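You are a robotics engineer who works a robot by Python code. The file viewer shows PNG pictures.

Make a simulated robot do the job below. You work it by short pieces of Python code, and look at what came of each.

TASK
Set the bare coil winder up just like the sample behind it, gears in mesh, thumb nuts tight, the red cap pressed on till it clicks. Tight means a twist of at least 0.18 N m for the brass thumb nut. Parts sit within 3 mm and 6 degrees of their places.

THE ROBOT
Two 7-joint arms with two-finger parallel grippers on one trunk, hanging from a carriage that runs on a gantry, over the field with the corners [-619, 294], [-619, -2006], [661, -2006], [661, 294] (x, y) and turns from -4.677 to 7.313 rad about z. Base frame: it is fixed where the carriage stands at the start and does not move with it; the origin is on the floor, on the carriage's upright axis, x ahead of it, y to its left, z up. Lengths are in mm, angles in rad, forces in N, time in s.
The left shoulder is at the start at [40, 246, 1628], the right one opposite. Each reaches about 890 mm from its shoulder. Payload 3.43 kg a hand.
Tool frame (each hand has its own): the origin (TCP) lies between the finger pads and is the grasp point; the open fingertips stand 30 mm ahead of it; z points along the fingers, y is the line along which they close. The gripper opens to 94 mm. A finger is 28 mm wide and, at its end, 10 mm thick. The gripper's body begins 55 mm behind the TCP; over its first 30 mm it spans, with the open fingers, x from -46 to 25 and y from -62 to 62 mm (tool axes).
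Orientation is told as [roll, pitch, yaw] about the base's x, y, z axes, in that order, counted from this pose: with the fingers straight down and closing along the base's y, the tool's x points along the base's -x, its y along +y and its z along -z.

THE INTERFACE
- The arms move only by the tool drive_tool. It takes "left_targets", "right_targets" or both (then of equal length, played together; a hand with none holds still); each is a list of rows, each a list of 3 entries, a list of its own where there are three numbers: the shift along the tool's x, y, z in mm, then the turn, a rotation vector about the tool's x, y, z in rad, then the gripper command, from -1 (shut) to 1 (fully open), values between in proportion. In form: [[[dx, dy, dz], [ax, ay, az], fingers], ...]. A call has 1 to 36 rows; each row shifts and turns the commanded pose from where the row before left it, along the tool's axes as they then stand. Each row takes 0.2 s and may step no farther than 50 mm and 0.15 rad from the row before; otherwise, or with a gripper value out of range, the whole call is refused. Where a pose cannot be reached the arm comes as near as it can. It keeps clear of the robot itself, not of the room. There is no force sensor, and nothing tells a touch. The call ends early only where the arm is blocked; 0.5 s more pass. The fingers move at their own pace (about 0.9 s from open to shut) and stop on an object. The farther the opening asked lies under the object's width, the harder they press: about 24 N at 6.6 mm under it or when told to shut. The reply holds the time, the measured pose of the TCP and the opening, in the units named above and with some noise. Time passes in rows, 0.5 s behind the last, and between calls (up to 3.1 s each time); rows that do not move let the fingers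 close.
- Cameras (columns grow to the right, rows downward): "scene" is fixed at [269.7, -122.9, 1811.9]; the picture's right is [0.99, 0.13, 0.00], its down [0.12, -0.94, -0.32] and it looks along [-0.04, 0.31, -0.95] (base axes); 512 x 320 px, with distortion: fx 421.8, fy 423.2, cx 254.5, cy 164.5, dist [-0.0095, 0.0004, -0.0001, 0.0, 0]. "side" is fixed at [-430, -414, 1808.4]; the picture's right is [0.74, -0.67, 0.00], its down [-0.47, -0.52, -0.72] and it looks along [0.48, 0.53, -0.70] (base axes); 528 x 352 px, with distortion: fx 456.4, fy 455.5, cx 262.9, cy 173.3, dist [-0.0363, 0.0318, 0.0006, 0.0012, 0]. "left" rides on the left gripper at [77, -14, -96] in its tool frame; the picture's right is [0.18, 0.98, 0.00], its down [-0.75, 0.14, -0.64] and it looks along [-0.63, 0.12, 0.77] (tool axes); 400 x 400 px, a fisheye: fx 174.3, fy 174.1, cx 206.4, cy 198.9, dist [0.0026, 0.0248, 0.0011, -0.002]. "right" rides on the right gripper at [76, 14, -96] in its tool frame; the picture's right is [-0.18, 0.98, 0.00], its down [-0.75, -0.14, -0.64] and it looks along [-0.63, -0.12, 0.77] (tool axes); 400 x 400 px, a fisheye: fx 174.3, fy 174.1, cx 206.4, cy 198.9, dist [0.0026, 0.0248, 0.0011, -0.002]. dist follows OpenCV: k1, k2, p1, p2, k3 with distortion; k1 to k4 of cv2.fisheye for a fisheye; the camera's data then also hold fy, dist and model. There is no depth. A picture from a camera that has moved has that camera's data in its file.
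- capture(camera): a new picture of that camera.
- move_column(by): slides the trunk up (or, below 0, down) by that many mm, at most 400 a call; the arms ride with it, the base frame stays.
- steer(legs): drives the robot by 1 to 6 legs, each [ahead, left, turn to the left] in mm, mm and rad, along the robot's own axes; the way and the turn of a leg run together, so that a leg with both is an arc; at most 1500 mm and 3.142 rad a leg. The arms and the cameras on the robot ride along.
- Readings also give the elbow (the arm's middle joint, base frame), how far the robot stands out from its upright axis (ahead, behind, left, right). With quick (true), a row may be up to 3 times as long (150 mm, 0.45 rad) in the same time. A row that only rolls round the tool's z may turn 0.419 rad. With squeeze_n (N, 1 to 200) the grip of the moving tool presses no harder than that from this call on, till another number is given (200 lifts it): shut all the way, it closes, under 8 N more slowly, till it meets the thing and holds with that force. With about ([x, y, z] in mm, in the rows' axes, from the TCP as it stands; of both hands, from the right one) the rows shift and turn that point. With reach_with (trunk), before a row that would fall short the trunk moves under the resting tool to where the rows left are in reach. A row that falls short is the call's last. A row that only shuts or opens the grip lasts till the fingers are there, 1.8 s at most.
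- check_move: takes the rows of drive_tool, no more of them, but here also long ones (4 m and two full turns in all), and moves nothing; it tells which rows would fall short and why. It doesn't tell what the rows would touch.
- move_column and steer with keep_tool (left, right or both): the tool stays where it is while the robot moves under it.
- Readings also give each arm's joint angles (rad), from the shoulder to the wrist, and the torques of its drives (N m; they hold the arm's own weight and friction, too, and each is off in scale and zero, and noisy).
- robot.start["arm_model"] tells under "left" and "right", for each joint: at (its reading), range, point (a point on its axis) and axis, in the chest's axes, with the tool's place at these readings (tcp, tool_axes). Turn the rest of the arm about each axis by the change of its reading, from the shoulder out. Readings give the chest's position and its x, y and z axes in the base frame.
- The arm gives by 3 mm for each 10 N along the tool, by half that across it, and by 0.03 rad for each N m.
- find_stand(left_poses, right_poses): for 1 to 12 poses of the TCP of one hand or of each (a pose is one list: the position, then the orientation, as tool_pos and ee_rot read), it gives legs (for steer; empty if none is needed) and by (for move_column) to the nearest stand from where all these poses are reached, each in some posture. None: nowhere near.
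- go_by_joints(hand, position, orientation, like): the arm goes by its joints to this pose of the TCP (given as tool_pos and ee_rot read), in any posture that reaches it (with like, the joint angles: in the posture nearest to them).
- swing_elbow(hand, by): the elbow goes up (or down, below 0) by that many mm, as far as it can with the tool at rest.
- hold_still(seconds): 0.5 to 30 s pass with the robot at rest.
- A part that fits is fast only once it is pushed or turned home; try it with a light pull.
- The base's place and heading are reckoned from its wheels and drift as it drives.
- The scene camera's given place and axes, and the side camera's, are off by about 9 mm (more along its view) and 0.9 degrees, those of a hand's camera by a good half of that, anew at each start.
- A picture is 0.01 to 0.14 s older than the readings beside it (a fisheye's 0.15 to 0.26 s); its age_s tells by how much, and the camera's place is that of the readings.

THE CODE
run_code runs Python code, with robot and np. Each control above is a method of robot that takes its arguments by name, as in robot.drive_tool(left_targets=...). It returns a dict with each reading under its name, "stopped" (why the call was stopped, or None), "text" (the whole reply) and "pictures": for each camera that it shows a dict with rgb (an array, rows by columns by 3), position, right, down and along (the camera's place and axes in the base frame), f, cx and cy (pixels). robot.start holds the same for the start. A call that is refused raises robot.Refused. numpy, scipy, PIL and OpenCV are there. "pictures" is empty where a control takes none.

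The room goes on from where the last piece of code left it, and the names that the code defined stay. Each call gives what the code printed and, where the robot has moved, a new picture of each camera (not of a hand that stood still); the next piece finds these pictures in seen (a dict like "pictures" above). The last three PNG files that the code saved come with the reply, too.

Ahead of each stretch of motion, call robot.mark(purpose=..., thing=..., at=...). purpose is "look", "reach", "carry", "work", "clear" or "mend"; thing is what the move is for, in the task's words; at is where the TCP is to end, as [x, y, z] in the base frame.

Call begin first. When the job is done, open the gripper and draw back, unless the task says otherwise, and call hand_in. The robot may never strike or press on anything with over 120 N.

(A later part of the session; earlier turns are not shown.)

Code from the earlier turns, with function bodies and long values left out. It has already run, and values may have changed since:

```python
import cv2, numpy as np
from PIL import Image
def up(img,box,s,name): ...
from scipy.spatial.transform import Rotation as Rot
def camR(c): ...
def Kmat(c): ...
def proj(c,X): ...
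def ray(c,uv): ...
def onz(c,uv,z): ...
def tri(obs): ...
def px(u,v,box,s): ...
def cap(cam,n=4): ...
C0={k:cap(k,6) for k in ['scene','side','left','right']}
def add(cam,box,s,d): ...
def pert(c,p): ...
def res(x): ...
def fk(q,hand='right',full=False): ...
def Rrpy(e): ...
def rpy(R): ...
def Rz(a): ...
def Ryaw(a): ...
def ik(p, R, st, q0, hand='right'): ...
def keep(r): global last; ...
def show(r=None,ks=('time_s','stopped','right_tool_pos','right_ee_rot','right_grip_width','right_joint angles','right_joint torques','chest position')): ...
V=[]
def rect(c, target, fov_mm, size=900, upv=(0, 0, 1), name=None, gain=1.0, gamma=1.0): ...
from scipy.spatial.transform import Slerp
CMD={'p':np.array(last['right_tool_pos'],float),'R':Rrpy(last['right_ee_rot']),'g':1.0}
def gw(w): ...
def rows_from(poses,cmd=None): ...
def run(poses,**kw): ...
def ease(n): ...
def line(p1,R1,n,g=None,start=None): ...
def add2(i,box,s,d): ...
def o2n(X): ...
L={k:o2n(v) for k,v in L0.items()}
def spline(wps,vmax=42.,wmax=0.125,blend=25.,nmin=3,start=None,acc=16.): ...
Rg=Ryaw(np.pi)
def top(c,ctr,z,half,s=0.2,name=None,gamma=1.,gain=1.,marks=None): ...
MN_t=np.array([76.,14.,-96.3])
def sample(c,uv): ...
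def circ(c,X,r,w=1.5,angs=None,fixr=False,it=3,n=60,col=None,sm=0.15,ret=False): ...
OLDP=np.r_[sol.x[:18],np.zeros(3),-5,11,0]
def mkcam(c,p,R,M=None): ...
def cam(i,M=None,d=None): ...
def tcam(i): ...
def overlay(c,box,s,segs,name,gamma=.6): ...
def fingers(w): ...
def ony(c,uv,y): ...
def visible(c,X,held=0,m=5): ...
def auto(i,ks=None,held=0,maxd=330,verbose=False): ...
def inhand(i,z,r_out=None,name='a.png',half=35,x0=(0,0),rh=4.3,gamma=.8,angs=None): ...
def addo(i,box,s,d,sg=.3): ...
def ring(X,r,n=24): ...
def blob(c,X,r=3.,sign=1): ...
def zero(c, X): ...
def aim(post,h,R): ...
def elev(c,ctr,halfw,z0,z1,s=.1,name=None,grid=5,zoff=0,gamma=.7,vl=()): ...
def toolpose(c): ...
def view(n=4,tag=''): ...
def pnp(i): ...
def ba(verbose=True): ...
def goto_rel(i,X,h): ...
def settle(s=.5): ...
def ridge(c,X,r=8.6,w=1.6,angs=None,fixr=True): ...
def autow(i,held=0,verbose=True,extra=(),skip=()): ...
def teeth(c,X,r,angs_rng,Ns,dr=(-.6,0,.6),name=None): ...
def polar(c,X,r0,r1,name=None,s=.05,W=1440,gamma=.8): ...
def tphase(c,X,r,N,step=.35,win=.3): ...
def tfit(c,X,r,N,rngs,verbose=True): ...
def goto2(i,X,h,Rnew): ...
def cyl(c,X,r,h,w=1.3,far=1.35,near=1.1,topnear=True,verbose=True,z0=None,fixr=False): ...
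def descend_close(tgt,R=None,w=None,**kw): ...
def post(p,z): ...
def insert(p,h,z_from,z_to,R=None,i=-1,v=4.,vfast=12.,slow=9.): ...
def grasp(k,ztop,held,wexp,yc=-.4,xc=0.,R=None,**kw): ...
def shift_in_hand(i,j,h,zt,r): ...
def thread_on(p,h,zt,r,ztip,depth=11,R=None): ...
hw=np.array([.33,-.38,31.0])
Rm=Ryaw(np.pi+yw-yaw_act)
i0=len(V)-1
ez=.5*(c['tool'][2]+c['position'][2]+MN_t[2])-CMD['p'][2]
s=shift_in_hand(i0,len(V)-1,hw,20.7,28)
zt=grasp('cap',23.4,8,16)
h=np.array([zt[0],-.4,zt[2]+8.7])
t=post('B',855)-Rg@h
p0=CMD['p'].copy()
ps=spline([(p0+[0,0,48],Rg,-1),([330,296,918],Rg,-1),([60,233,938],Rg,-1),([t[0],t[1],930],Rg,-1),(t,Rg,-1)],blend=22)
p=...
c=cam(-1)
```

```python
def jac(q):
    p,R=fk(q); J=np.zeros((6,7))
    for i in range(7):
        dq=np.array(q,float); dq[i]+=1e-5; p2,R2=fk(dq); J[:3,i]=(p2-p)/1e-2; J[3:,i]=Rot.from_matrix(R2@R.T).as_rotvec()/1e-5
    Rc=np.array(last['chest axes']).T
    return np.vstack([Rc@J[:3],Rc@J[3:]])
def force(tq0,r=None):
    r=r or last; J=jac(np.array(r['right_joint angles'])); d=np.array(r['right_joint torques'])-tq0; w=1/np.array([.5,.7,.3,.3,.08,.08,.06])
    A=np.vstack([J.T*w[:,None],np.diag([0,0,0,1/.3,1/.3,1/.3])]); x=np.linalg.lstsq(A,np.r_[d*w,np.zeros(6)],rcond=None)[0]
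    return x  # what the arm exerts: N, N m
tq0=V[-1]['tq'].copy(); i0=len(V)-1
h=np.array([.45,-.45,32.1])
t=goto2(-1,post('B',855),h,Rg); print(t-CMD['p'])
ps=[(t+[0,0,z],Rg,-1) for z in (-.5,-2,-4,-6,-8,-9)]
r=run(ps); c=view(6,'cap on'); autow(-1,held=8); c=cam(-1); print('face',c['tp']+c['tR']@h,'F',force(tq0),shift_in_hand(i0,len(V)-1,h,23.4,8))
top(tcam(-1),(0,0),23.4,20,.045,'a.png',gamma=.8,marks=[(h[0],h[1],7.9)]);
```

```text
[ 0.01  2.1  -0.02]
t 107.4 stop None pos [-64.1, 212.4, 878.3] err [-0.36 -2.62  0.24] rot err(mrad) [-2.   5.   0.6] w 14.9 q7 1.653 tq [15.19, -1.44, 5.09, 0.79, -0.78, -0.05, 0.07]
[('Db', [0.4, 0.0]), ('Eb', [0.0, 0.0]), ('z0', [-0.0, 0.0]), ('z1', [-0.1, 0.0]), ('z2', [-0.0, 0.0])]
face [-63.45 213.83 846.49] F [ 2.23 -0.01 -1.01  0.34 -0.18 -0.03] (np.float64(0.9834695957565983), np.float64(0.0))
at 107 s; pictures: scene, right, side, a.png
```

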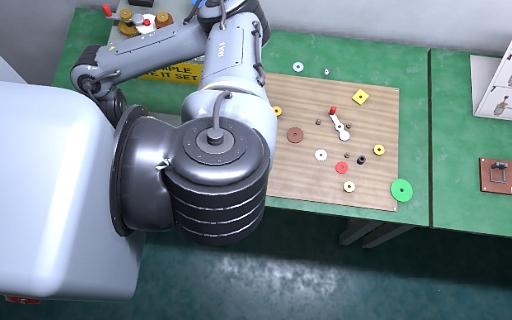

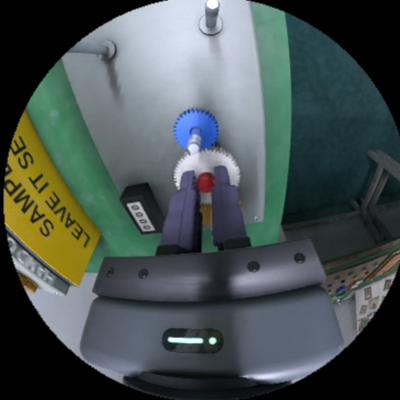

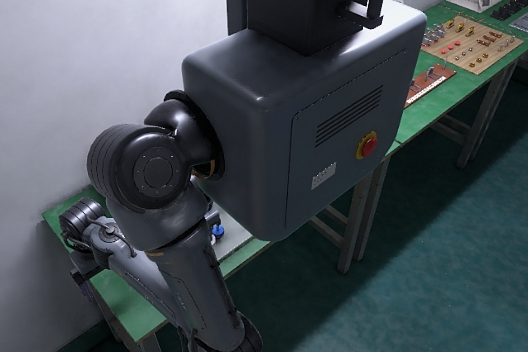

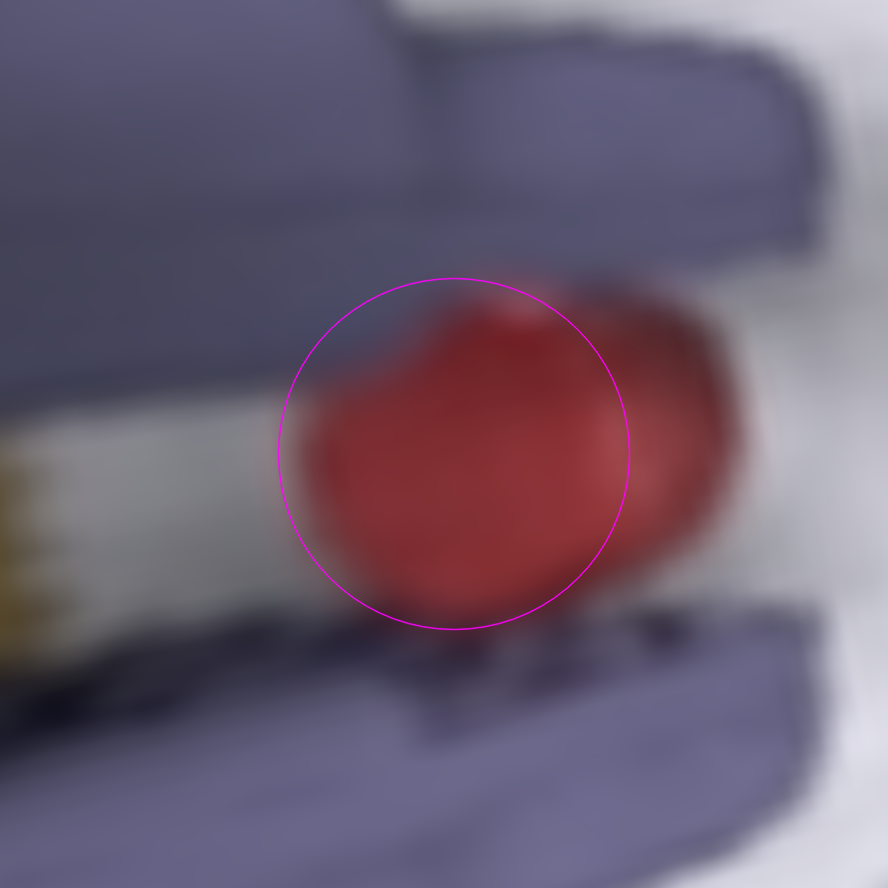

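```python
robot.mark(purpose='work',thing='red cap: press on till it clicks',at=[-64,213,877])
p0=CMD['p'].copy()
r=run([(p0+[-.3,0,z],Rg,-1) for z in (-2,-4,-6,-7)]); c=view(6,'cap pressed'); autow(-1,held=8); c=cam(-1); print('face',c['tp']+c['tR']@h,'F',force(tq0),shift_in_hand(i0,len(V)-1,h,23.4,8))
top(tcam(-1),(0,0),23.4,20,.045,'a.png',gamma=.8,marks=[(h[0],h[1],7.9)]);
```

```text
t 108.4 stop None pos [-64.0, 211.7, 876.0] err [ 0.04 -3.32  4.94] rot err(mrad) [-3.   3.  -0.4] w 15.1 q7 1.646 tq [13.97, 1.22, 3.04, -1.6, -0.02, -0.76, 0.0]
[('Db', [0.3, 0.0]), ('Eb', [0.0, 0.1]), ('z0', [-0.0, 0.0]), ('z1', [-0.0, 0.0]), ('z2', [-0.0, 0.0])]
face [-63.82 213.43 844.77] F [  0.1    3.08 -14.71   0.38   0.15   0.03] (np.float64(0.9751024304838817), np.float64(0.0))
at 108 s; pictures: scene, side, a.png
```

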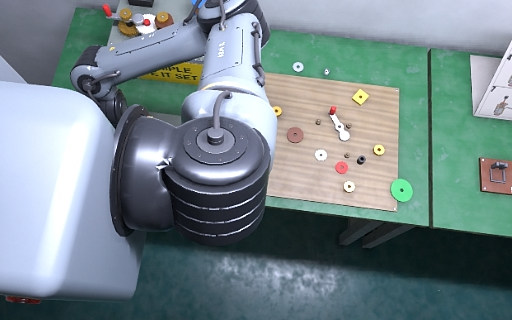

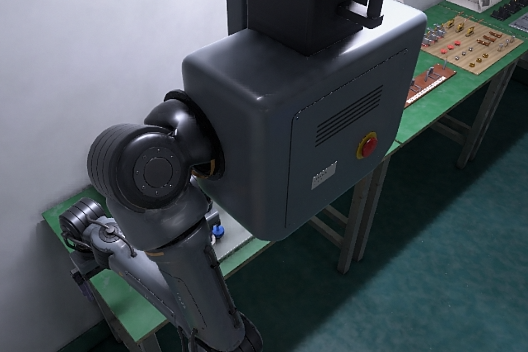

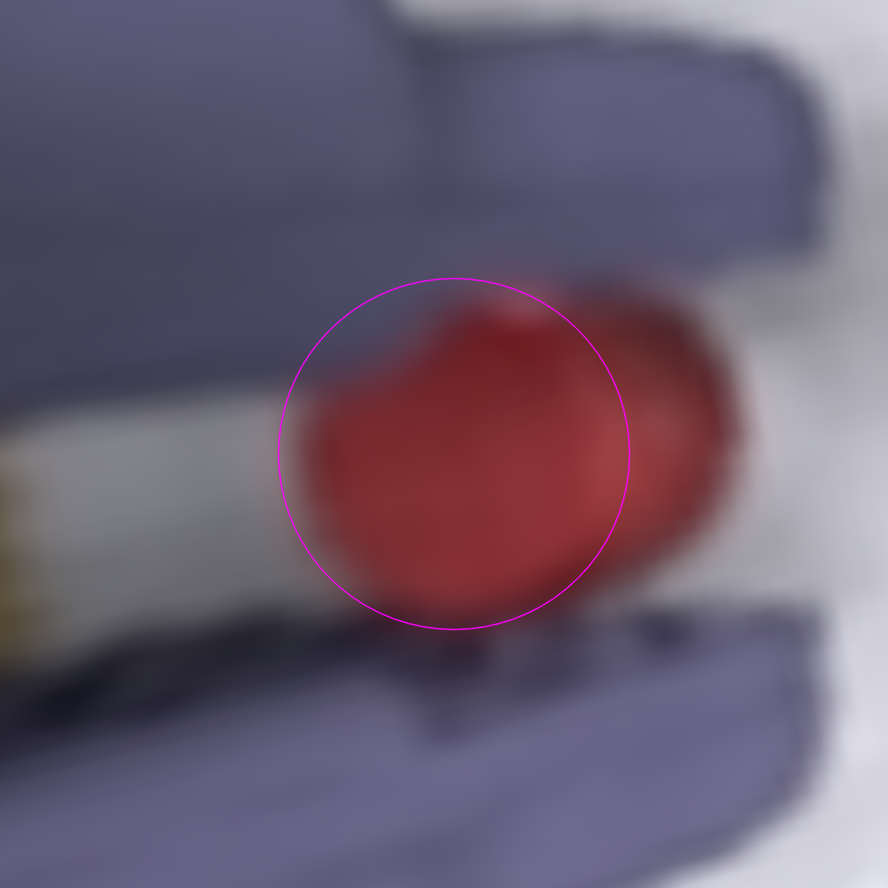

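```python
p1=CMD['p'].copy()
r=run([(p1+[0,0,z],Rg,-1) for z in (-2,-4)]); c=view(6,'cap pressed 2'); autow(-1,held=8); c=cam(-1); print('face',c['tp']+c['tR']@h,'F',force(tq0),shift_in_hand(i0,len(V)-1,h,23.4,8))
robot.mark(purpose='work',thing='red cap: light pull to check',at=[-64,213,879])
zs=c['tp'][2]; up_=np.array([p1[0],p1[1],p0[2]+1.3])
r=run(spline([(up_,Rg,-1)],vmax=5,acc=4)); settle(); c=view(6,'cap pulled'); autow(-1,held=8); c=cam(-1); print('face',c['tp']+c['tR']@h,'F',force(tq0),shift_in_hand(i0,len(V)-1,h,23.4,8)); show(ks=('right_tool_pos','right_joint torques'))
top(tcam(-1),(0,0),23.4,20,.045,'a.png',gamma=.8,marks=[(h[0],h[1],7.9)]);
```

```text
t 108.9 stop None pos [-64.9, 212.8, 875.2] err [-0.86 -2.22  8.14] rot err(mrad) [-1.    3.   -0.41] w 15.2 q7 1.646 tq [12.45, 1.36, 1.59, -2.88, 0.33, -1.03, 0.01]
[('Db', [0.3, -0.0]), ('Eb', [-0.0, -0.0]), ('z0', [0.0, 0.0]), ('z1', [-0.0, -0.0]), ('z2', [-0.2, 0.0])]
face [-63.79 213.37 843.3 ] F [ -1.64   3.65 -23.19   0.51   0.09   0.03] (np.float64(0.9704579978458998), np.float64(-1.0))
t 110.2 stop None pos [-63.3, 213.3, 879.6] err [ 0.74 -1.72  0.24] rot err(mrad) [-1.    3.   -0.41] w 15.1 q7 1.662 tq [16.39, -0.71, 6.05, 0.78, -0.68, -0.17, 0.08]
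[('Db', [0.3, 0.0]), ('Eb', [0.0, -0.1]), ('z0', [-0.0, 0.1]), ('z1', [-0.1, 0.0]), ('z2', [-0.1, -0.1])]
face [-63.41 213.82 847.52] F [ 2.66  1.48  1.56  0.13 -0.08  0.  ] (np.float64(0.9821833117433127), np.float64(-1.25))
right_tool_pos : [-63.3, 213.3, 879.7]
right_joint torques : [16.32, -0.54, 5.88, 0.69, -0.82, -0.1, 0.03]
at 111 s; pictures: scene, right, side, a.png
```

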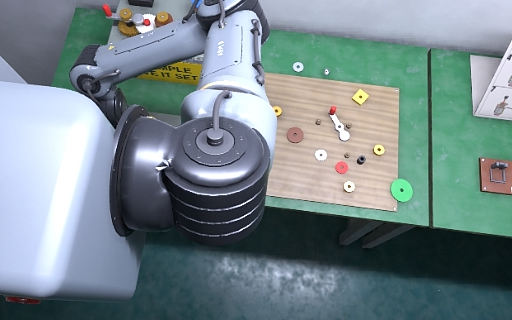

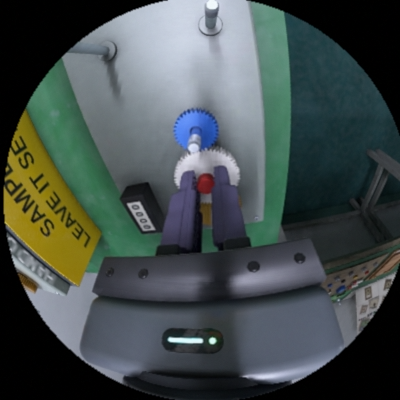

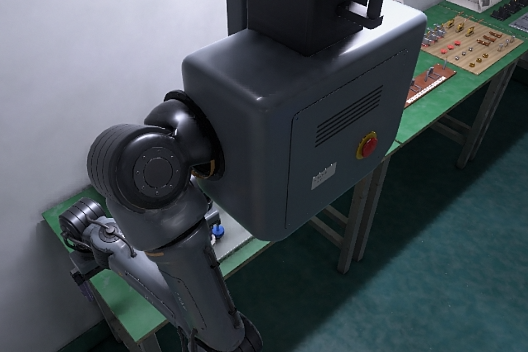

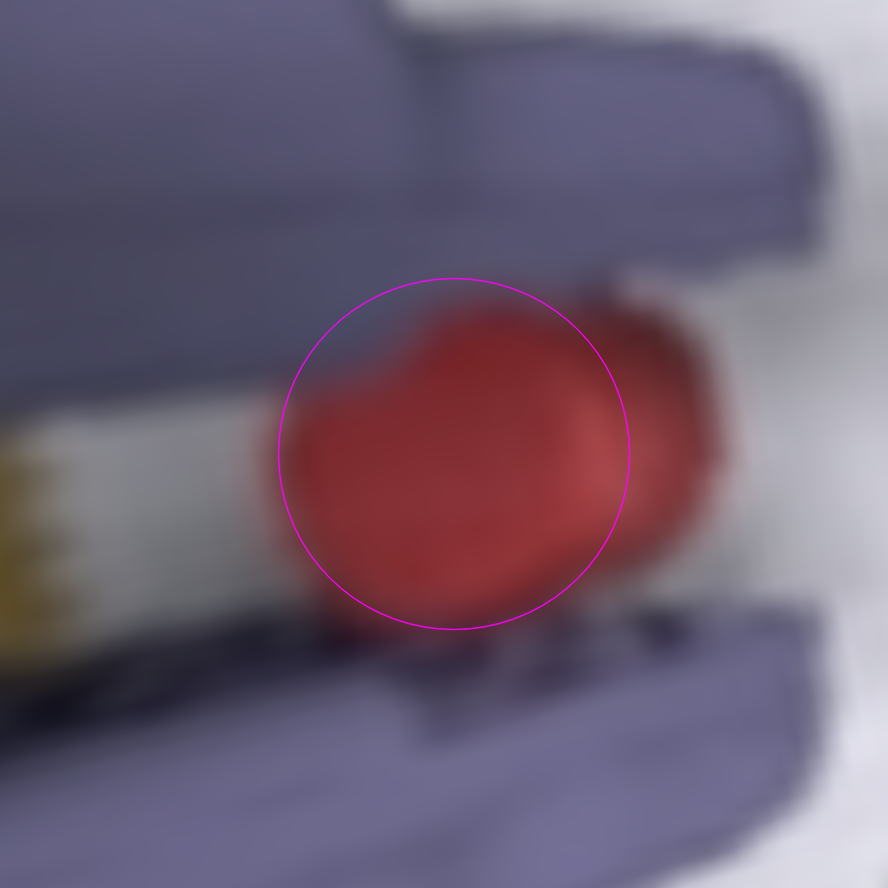

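```python
robot.mark(purpose='mend',thing='red cap: lift clear and press home again',at=[-64,213,876])
pc=CMD['p'].copy()+[-.35,-.35,0]
r=run([(pc+[0,0,3],Rg,-1),(pc+[0,0,6],Rg,-1)]); c=view(6,'cap clear'); autow(-1,held=8,verbose=False); c=cam(-1); i1=len(V)-1
h2=np.array([.45,-.45,30.2]); print('face',c['tp']+c['tR']@h2,'F',force(tq0)); tq1=(tq0+V[-1]['tq'])/2
top(tcam(-1),(0,0),21.5,20,.045,'a.png',gamma=.8,marks=[(h[0],h[1],7.9)])
t=goto2(-1,post('B',848.5),h2,Rg); print(t,pc)
prof=[]
def probe(tag):
    c=view(3,tag); autow(-1,held=8,verbose=False); c=cam(-1); f=force(tq1); fz=(c['tp']+c['tR']@h2)
    print('   cmd face %.2f'%(CMD['p'][2]-30.2),'face',fz,'F',f[:3],shift_in_hand(i1,len(V)-1,h2,21.5,8)[1]); return fz[2],f[2]
r=run(spline([(t,Rg,-1)],vmax=3,acc=3)); probe('cap step')
for k in range(7):
    r=run([(CMD['p']+[0,0,-1.1],Rg,-1)]); z,f=probe('cap step')
    if f<-13: break
```

```text
t 111.5 stop None pos [-64.3, 213.9, 885.7] err [ 0.09 -0.77  0.34] rot err(mrad) [0.   0.   1.59] w 15.1 q7 1.677 tq [15.7, -1.71, 6.86, 1.39, -0.05, 0.24, -0.02]
face [-63.21 214.51 854.43] F [-0.12  0.42  1.43 -0.05 -0.02  0.05]
[-64.65 213.48 879.43] [-64.39 214.67 879.36]
t 112.3 stop None pos [-63.3, 211.6, 879.2] err [ 1.35 -1.88 -0.23] rot err(mrad) [0.   0.   1.59] w 15.1 q7 1.663 tq [15.16, -1.7, 6.23, 1.26, -0.04, 0.34, -0.02]
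   cmd face 849.23 face [-63.7  212.78 849.55] F [-0.06 -0.14 -1.39] 0.0
t 112.8 stop None pos [-63.2, 212.8, 879.0] err [ 1.45 -0.68  0.67] rot err(mrad) [0.   0.   1.59] w 15.1 q7 1.662 tq [15.0, -2.51, 6.3, 1.17, 0.01, 0.17, 0.01]
   cmd face 848.13 face [-63.36 213.38 848.98] F [-0.75 -0.36 -1.76] 0.0
t 113.3 stop None pos [-63.1, 211.7, 877.5] err [ 1.55 -1.78  0.27] rot err(mrad) [0.   0.   1.59] w 15.1 q7 1.66 tq [15.07, -2.66, 6.17, 1.14, -0.01, 0.17, 0.03]
   cmd face 847.03 face [-63.43 213.34 847.96] F [-0.69 -0.4  -1.91] 0.0
t 113.8 stop None pos [-63.1, 211.8, 877.1] err [ 1.55 -1.68  0.97] rot err(mrad) [0.   0.   1.59] w 15.1 q7 1.658 tq [15.35, -2.41, 6.02, 1.19, -0.21, 0.31, 0.07]
   cmd face 845.93 face [-63.44 213.39 846.86] F [ 0.25 -0.4  -0.92] 0.0
t 114.0 stop None pos [-63.1, 211.8, 877.0] err [ 1.55 -1.68  1.97] rot err(mrad) [0.   0.   1.59] w 15.1 q7 1.658 tq [14.52, -2.4, 5.66, 0.45, 0.14, 0.24, -0.01]
   cmd face 844.83 face [-63.42 213.46 846.44] F [-1.5   0.37 -5.51] 0.0
t 114.3 stop None pos [-62.9, 211.8, 876.9] err [ 1.75 -1.68  2.97] rot err(mrad) [0.   0.   1.59] w 15.1 q7 1.656 tq [13.89, -2.08, 5.22, 0.42, 0.16, 0.15, 0.01]
   cmd face 843.73 face [-63.41 213.44 846.45] F [-1.4  -0.1  -7.17] 0.0
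t 114.6 stop None pos [-63.0, 211.9, 876.7] err [ 1.65 -1.58  3.87] rot err(mrad) [0.   0.   1.59] w 15.1 q7 1.656 tq [13.46, -1.72, 4.77, 0.02, 0.37, 0.04, -0.03]
   cmd face 842.63 face [-63.46 213.48 846.35] F [ -2.09   0.3  -10.31] 0.0
t 115.1 stop None pos [-64.6, 211.7, 875.5] err [ 0.05 -1.78  3.77] rot err(mrad) [0.   0.   1.59] w 15.2 q7 1.655 tq [13.48, -1.47, 4.42, -0.42, 0.39, -0.25, 0.07]
   cmd face 841.53 face [-63.8  213.4  845.34] F [ -2.08   0.69 -11.88] 0.25
at 115 s; pictures: scene, right, side, a.png
```

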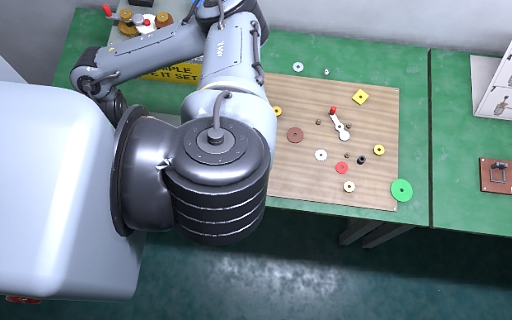

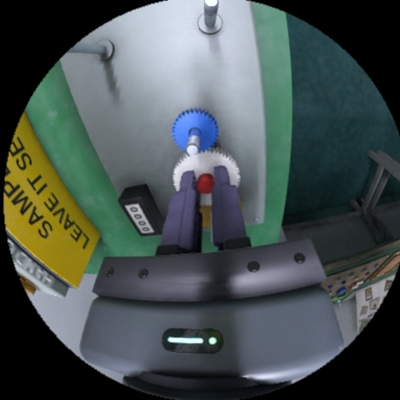

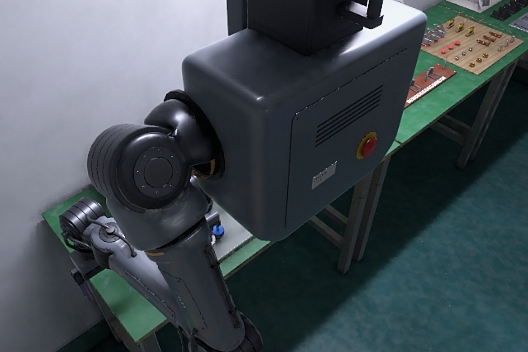

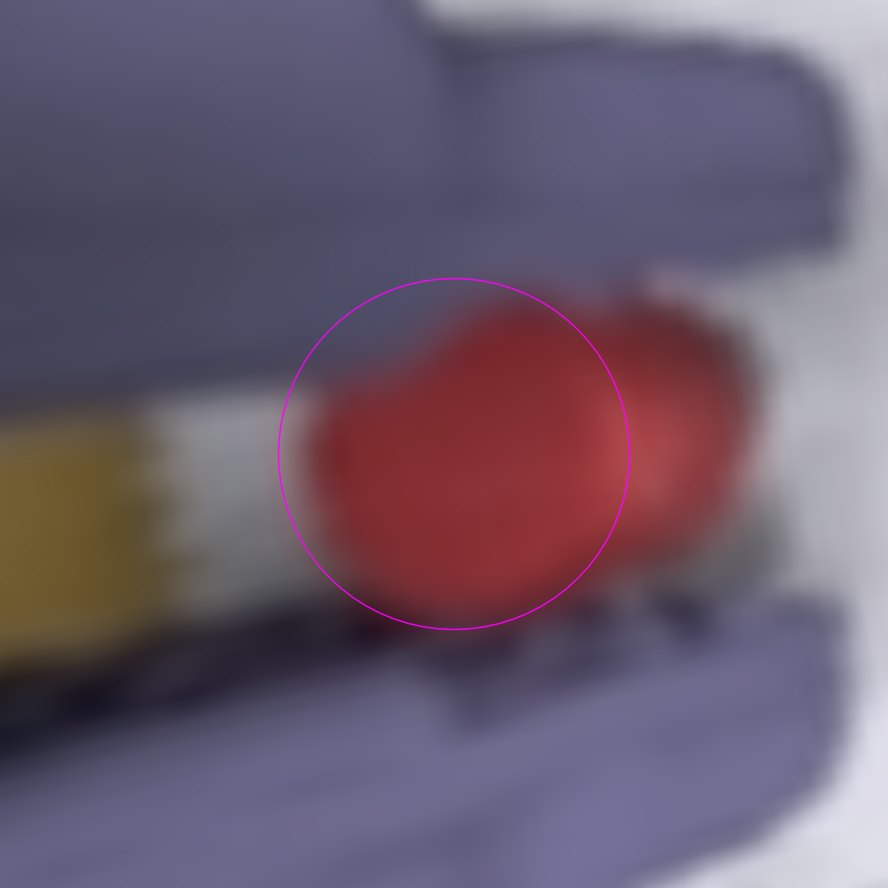

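```python
robot.mark(purpose='work',thing='red cap: press home and check with a light pull',at=[-64,213,876])
r=run([(CMD['p']+[0,0,-1.2],Rg,-1)]); probe('cap step')
tgt=np.r_[CMD['p'][:2],846.1+30.2]
r=run(spline([(tgt,Rg,-1)],vmax=2.5,acc=2.5)); settle(); probe('cap pull'); show(ks=('right_tool_pos','right_joint torques'))
```

```text
t 115.5 stop None pos [-64.6, 211.7, 875.5] err [ 0.05 -1.78  4.97] rot err(mrad) [0.   0.   1.59] w 15.2 q7 1.653 tq [12.76, -1.19, 3.71, -0.86, 0.71, -0.35, 0.02]
   cmd face 840.33 face [-63.82 213.4  845.35] F [ -3.11   0.89 -16.38] 0.25
t 116.5 stop None pos [-64.6, 211.7, 875.5] err [ 0.05 -1.78 -0.8 ] rot err(mrad) [0.   0.   1.59] w 15.1 q7 1.655 tq [16.02, -2.03, 7.08, 2.02, -0.28, 0.26, 0.01]
   cmd face 846.10 face [-63.83 213.4  845.39] F [-0.07 -0.8   2.01] 0.0
right_tool_pos : [-64.6, 211.7, 875.5]
right_joint torques : [15.72, -2.98, 6.87, 1.72, -0.16, 0.24, 0.05]
at 117 s; pictures: scene, side
```

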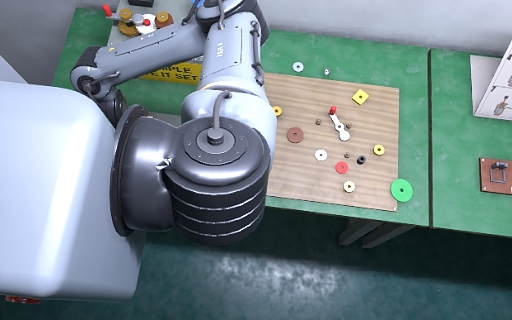

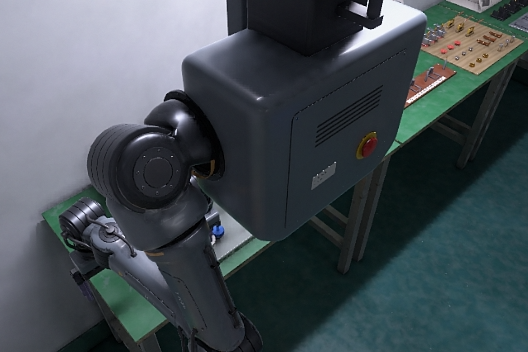

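```python
robot.mark(purpose='clear',thing='red cap',at=[-64,213,930])
p0=CMD['p'].copy(); r=run([(p0,Rg,gw(26))]); c=view(6,'released cap'); autow(-1,held=8,verbose=False)
top(cam(-1),post('B',854),854,22,.055,'b.png',gamma=.8,marks=[(*L['Bb'][:2],7.9)])
t=L['brownB']; print(t)
robot.mark(purpose='reach',thing='first brown disc',at=[t[0],t[1],836])
ps=spline([(p0+[0,0,52],Rg,gw(26)),([40,238,940],Rg,gw(54)),([220,284,922],Rg,gw(54)),([t[0],t[1],868],Rg,gw(54))],blend=32)
r=run(ps); settle(); c=view(6,'hover brownB 2'); print(auto(-1)); c=cam(-1)
def farrim(c,X,r,w=2.,span=1.45,fixr=True):
    d=c['position']-np.array(X); a0=np.arctan2(d[1],d[0])+np.pi
    return circ(c,X,r,angs=a0+np.linspace(-span,span,60),fixr=fixr,w=w)
o=farrim(c,t,22); print(o,c['tp']); p=cyl(c,t,22,4.8,z0=805.5,topnear=False,fixr=True)
top(c,t,810.3,32,.08,'a.png',gamma=.8,marks=[(*o[0][:2],22)]);
```

```text
t 117.8 stop None pos [-63.8, 212.4, 878.2] err [ 0.85 -1.08  1.9 ] rot err(mrad) [-0.    2.    1.59] w 25.7 q7 1.656 tq [15.46, -1.85, 6.32, 1.23, -0.06, 0.23, 0.06]
[331.08 312.   810.3 ]
t 121.0 stop None pos [331.2, 311.4, 867.3] err [ 0.12 -0.6  -0.7 ] rot err(mrad) [-0.    2.    0.59] w 53.7 q7 0.66 tq [14.39, 5.08, 5.17, 0.27, 0.05, 0.14, 0.11]
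['crank', 'red', 'w1']
(array([331.08, 311.79, 810.3 ]), 22, 0.10160818915358583, np.float64(1.0)) [331.26 311.87 867.62]
cyl [330.6  311.93  22.     4.11] 0.1 [40, 30]
at 122 s; pictures: scene, right, side, b.png, a.png
```

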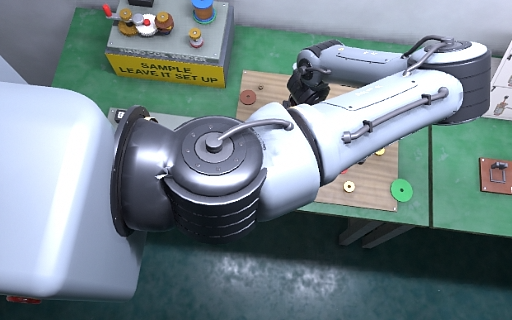

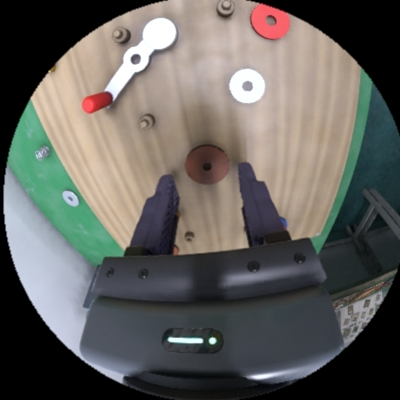

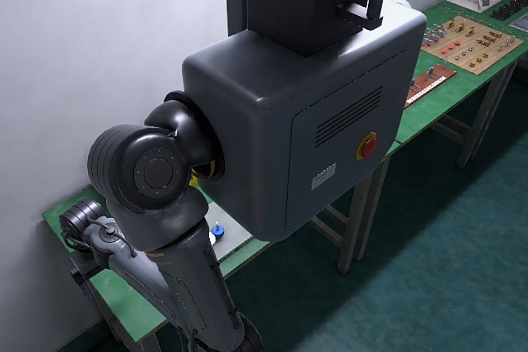

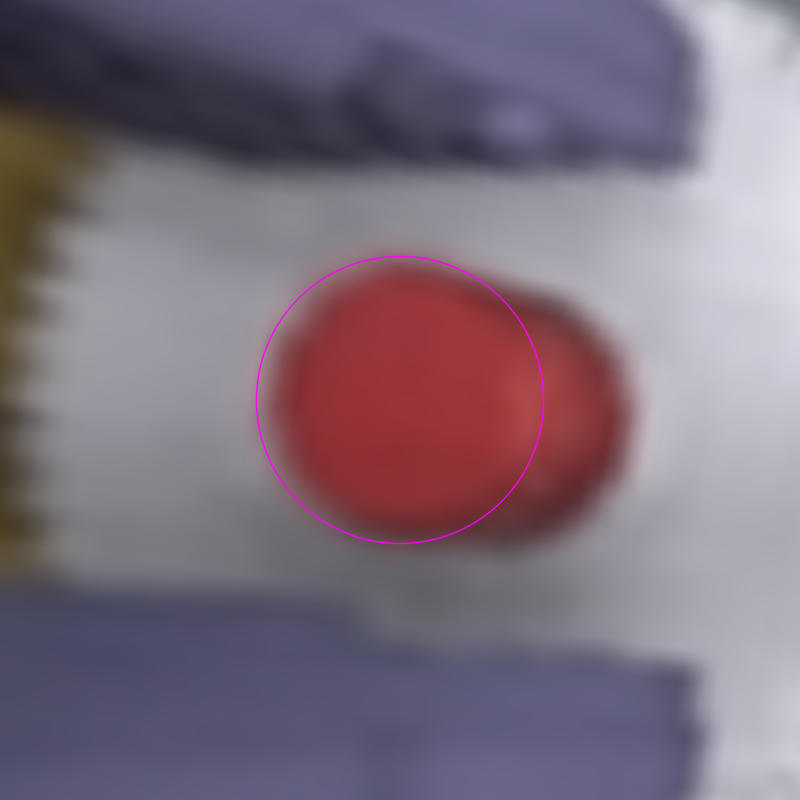

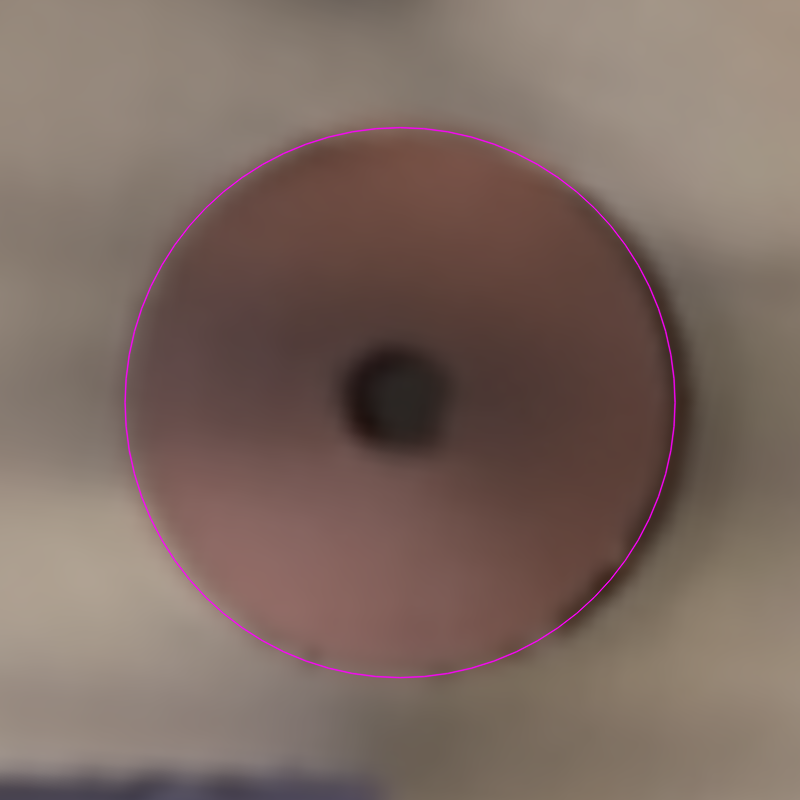

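```python
FF=np.array([-.5,1.3,0])
def carry(p,h,zface,R=None,lift=42,cruise=922,via=None):
    R=CMD['R'] if R is None else R; Ra=CMD['R']; t=post(p,zface)-R@h+FF; p0=CMD['p'].copy()
    d=(p0-t)[:2]; D=np.linalg.norm(d); d/=D; sl=Slerp([0,1],Rot.from_matrix([Ra,R])); Rm_=lambda s: sl(s).as_matrix()
    top_=max(t[2]+14,934)
    w=[(p0+[0,0,lift],Ra,-1),(np.r_[t[:2]+d*D*.68,cruise],Rm_(.4),-1)]+([(np.array(via,float),R,-1)] if via is not None else [(np.r_[t[:2]+d*min(70,D*.3),top_+4],R,-1)])
    if top_-t[2]>22: w.append((np.r_[t[:2],top_-6],R,-1))
    w.append((t,R,-1))
    ps=spline(w,blend=26); r=run(ps); settle(); return view(8,'low '+p)
L['brownB']=np.array([330.85,311.85,810.2])
zt=grasp('brownB',25.6,22,44)
h=np.array([zt[0],-.45,zt[2]+4.7])
robot.mark(purpose='carry',thing='first brown disc to the spindle post',at=[-20,213,879])
carry('C',h,882.5); autow(-1,held=22); c=cam(-1)
o=farrim(tcam(-1),np.r_[h[:2],zt[2]],22); print(o,farrim(tcam(-2),np.r_[h[:2],zt[2]],22)); print('to go',post('C',882.5)-(c['tp']+c['tR']@h))
top(tcam(-1),(0,0),zt[2],28,.0625,'a.png',gamma=.7,marks=[(*o[0][:2],22),(*o[0][:2],4.4)]);
```

```text
grasp at [330.7  311.56 836.18]
t 124.1 stop None pos [330.2, 309.8, 835.8] err [-0.5  -1.76 -0.38] rot err(mrad) [-0.    2.    0.59] w 42.5 q7 0.637 tq [14.49, 6.45, 4.8, 0.06, -0.03, 0.23, 0.04]
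in hand [ 0.39 -0.61 25.99] [330.49 311.21 836.19]
t 127.2 stop None pos [-18.4, 211.7, 913.2] err [ 2.06 -2.52  0.01] rot err(mrad) [-1.    1.    0.41] w 42.5 q7 1.696 tq [15.94, -0.06, 6.77, 1.84, 0.08, 0.35, -0.02]
[('Dt', [-0.2, -0.1]), ('Et', [0.0, 0.0]), ('Db', [0.1, 0.1]), ('Eb', [-0.2, 0.1]), ('wFR', [0.0, 0.0]), ('wBR', [0.3, -0.1])]
(array([ 0.95, -0.33, 25.99]), 22, 0.12114774688615619, np.float64(0.9833333333333333)) (array([ 0.7 , -0.39, 25.99]), 22, 0.1946794206552731, np.float64(0.9833333333333333))
to go [ 0.49 -0.53 -1.08]
at 128 s; pictures: scene, right, side, a.png
```

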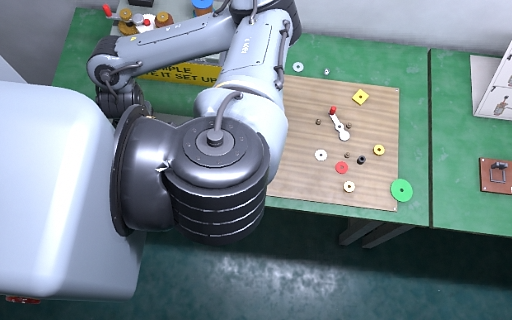

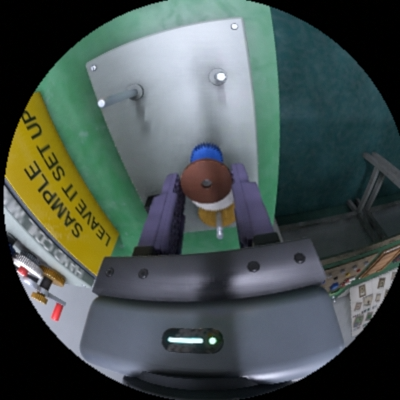

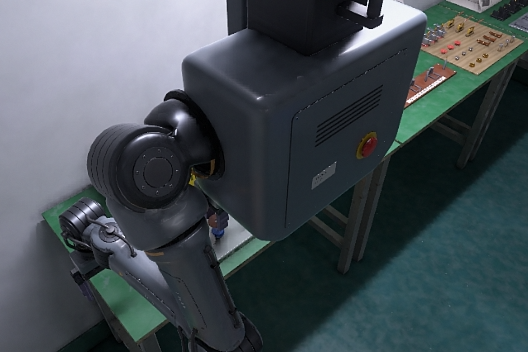

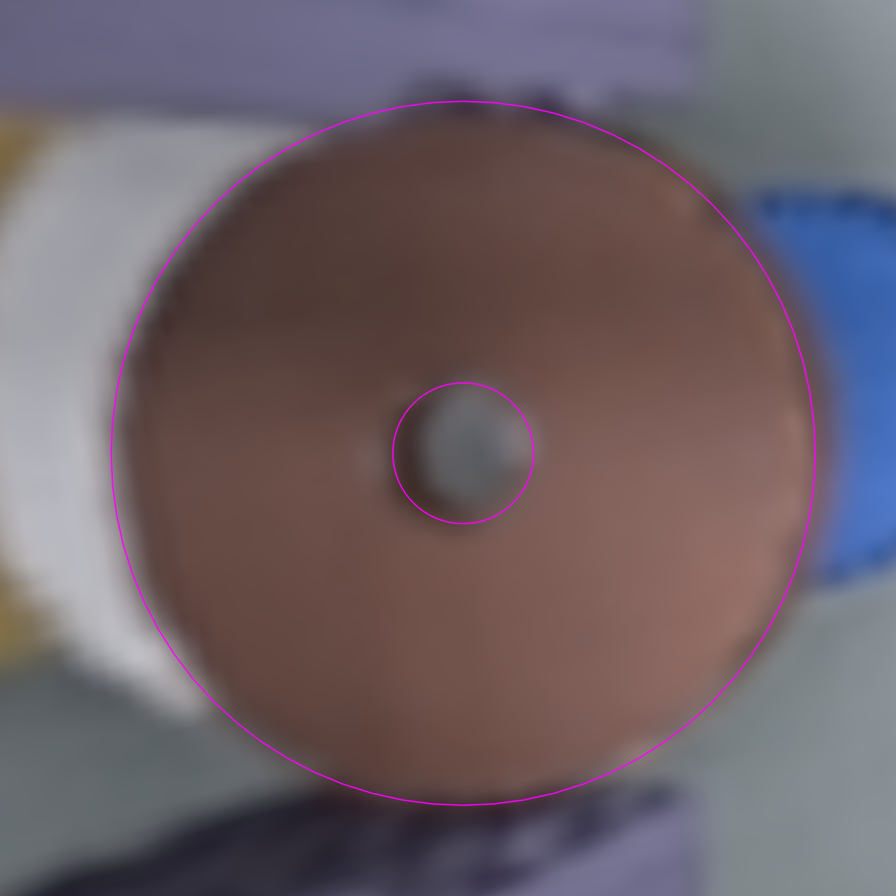

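```python
h=np.array([.55,-.4,30.7])
def seat_release(zface,w,thing,zfrom,R=None,at=None):
    R=CMD['R'] if R is None else R
    tgt=CMD['p']+[0,0,zface-zfrom]; tq=V[-1]['tq']; run(spline([(tgt,R,-1)],vmax=10,acc=4)); print('   seat force',force(tq)[:3])
    robot.mark(purpose='clear',thing=thing,at=[float(tgt[0]),float(tgt[1]),930.])
    run([(tgt,R,gw(w))]); return view(6,'released '+thing)
ok=thread_on('C',h,26,21.5,878,depth=7)
if ok:
    seat_release(848.3,54,'first brown disc',871); autow(-1,held=22,skip=('Ct',)); c=cam(-1)
    for z in (852,853,854): print(z,circ(c,post('C',z),22,angs=np.r_[np.linspace(1.7,2.6,30),np.linspace(3.6,4.5,30)],fixr=True))
    top(c,post('C',853),853,32,.08,'a.png',gamma=.7,marks=[(*L['Cb'][:2],4.3),(*L['Cb'][:2],22)]);
```

```text
t 128.8 stop None pos [-19.2, 213.0, 900.3] err [ 0.93 -0.74 -0.32] rot err(mrad) [-1.    2.    1.59] w 42.5 q7 1.66 tq [15.22, -0.23, 6.04, 1.63, 0.1, 0.13, 0.01]
z lag -0.52 shift (np.float64(0.8530024826047201), np.float64(-0.25))
t 130.2 stop None pos [-20.0, 212.1, 879.2] err [ 0.13 -1.64  1.28] rot err(mrad) [-1.    2.   -0.41] w 42.5 q7 1.604 tq [14.39, -1.4, 5.46, 0.95, 0.1, 0.09, 0.07]
   seat force [-1.01 -0.1  -3.21]
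t 131.0 stop None pos [-19.2, 211.7, 877.7] err [ 0.93 -2.04 -0.22] rot err(mrad) [-1.    2.   -0.41] w 53.5 q7 1.6 tq [15.08, -1.22, 5.8, 1.7, 0.02, 0.19, 0.01]
[('Et', [0.0, -0.0]), ('Db', [0.0, 0.2]), ('Eb', [-0.1, -0.0]), ('wFR', [-0.0, -0.0]), ('wBR', [0.1, -0.2])]
852 (array([-21.02, 213.95, 852.  ]), 22, 0.1402901960317005, np.float64(1.0))
853 (array([-20.03, 213.75, 853.  ]), 22, 0.09996581729556908, np.float64(0.9833333333333333))
854 (array([-19.04, 213.55, 854.  ]), 22, 0.07607421119069964, np.float64(0.9833333333333333))
at 131 s; pictures: scene, right, side, c.png, a.png
```

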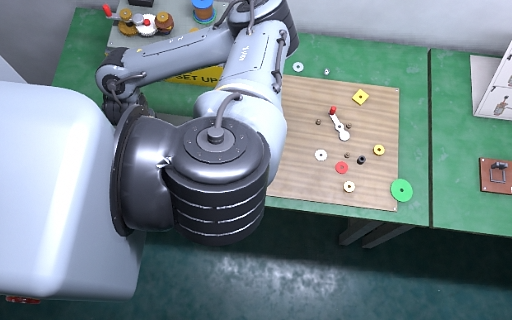

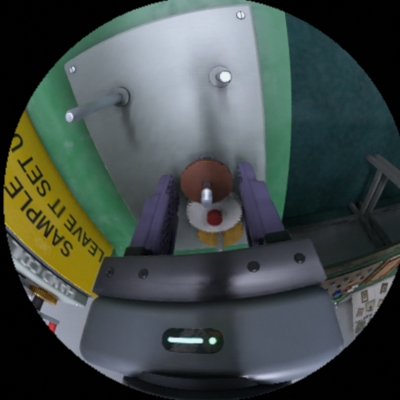

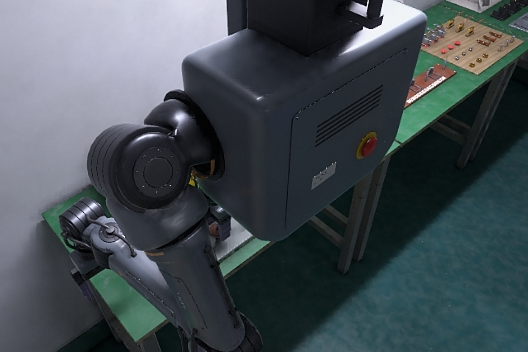

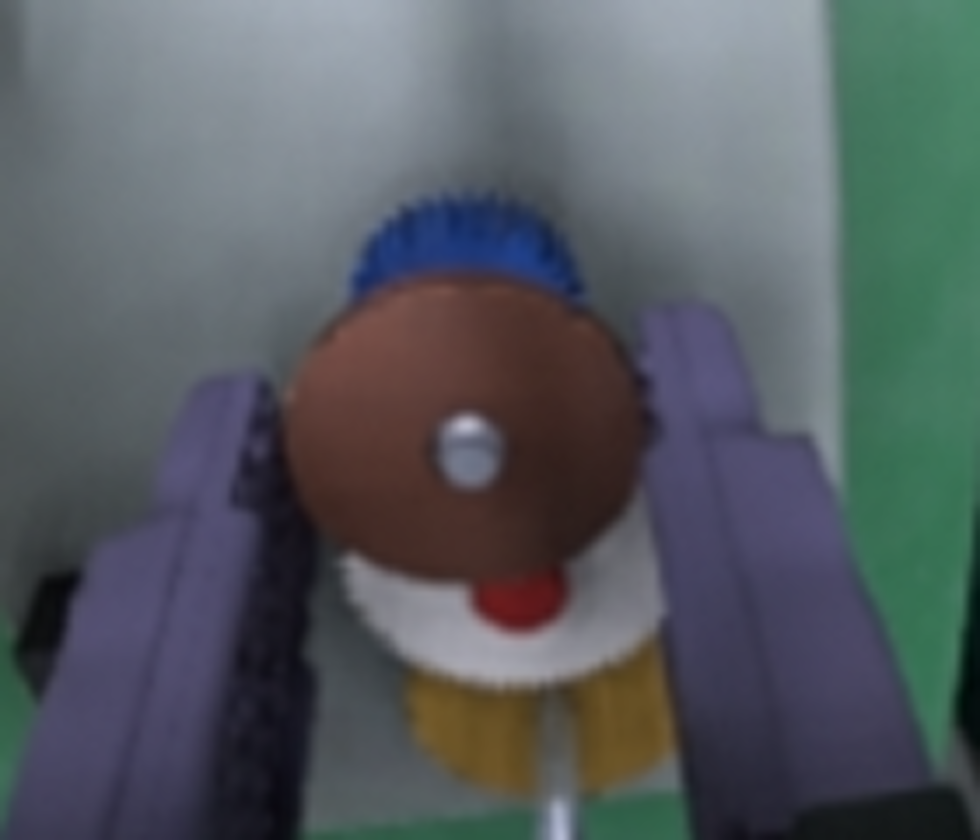

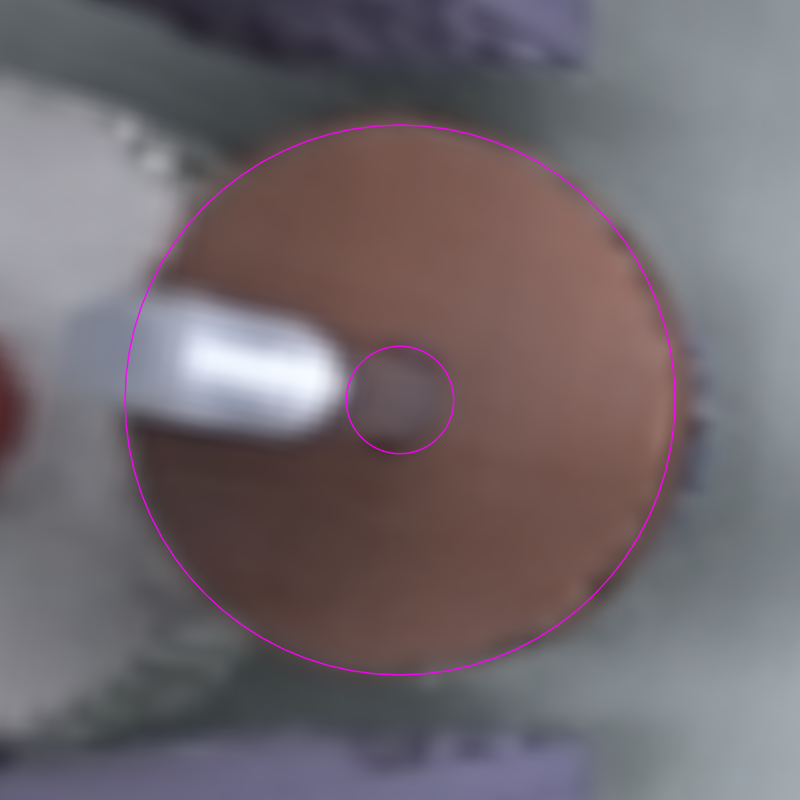

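```python
off=np.mean([L['mFL']-L['wFL'],L['mFR']-L['wFR']],0)+[.4,.3,1.0]; print(off)
sc2=cap('scene',1)
def oldcam(name,j):
    c=pert(C0[name],OLDP[6*j:6*j+6]); R=Rz(OLDP[23]); c2=dict(c); c2['position']=R@c['position']+[OLDP[21],OLDP[22],0]
    c2['right'],c2['down'],c2['along']=camR(c)@R.T; return c2
SIDE=oldcam('side',1); SCENE=oldcam('scene',0)
mC=L['Cb']+off
a=top(cam(0),mC,858+off[2],35,.1,None,gamma=.7,marks=[(mC[0],mC[1],22)]); b=top(SIDE,mC,858+off[2],35,.1,None,gamma=.7,marks=[(mC[0],mC[1],22)])
Image.fromarray(np.hstack([a,b])).save('a.png')
print([ (i,c['tag']) for i,c in enumerate(V) if visible(cam(i),mC+[0,0,35],10,2) and np.linalg.norm(cam(i)['position']-mC)<420])
a=top(cam(12),L['ysq'],L['ysq'][2],30,.1); b=top(cam(37),L['ysq'],L['ysq'][2],30,.1); d=top(cam(2),L['ysq'],L['ysq'][2],30,.1); Image.fromarray(np.hstack([b,d])).save('b.png'); print(L['ysq'])
```

```text
[  0.72 280.22 110.99]
[(1, 'sample low'), (5, 'P1 winder')]
[494.31 442.61 813.48]
at 131 s; pictures: a.png, b.png
```

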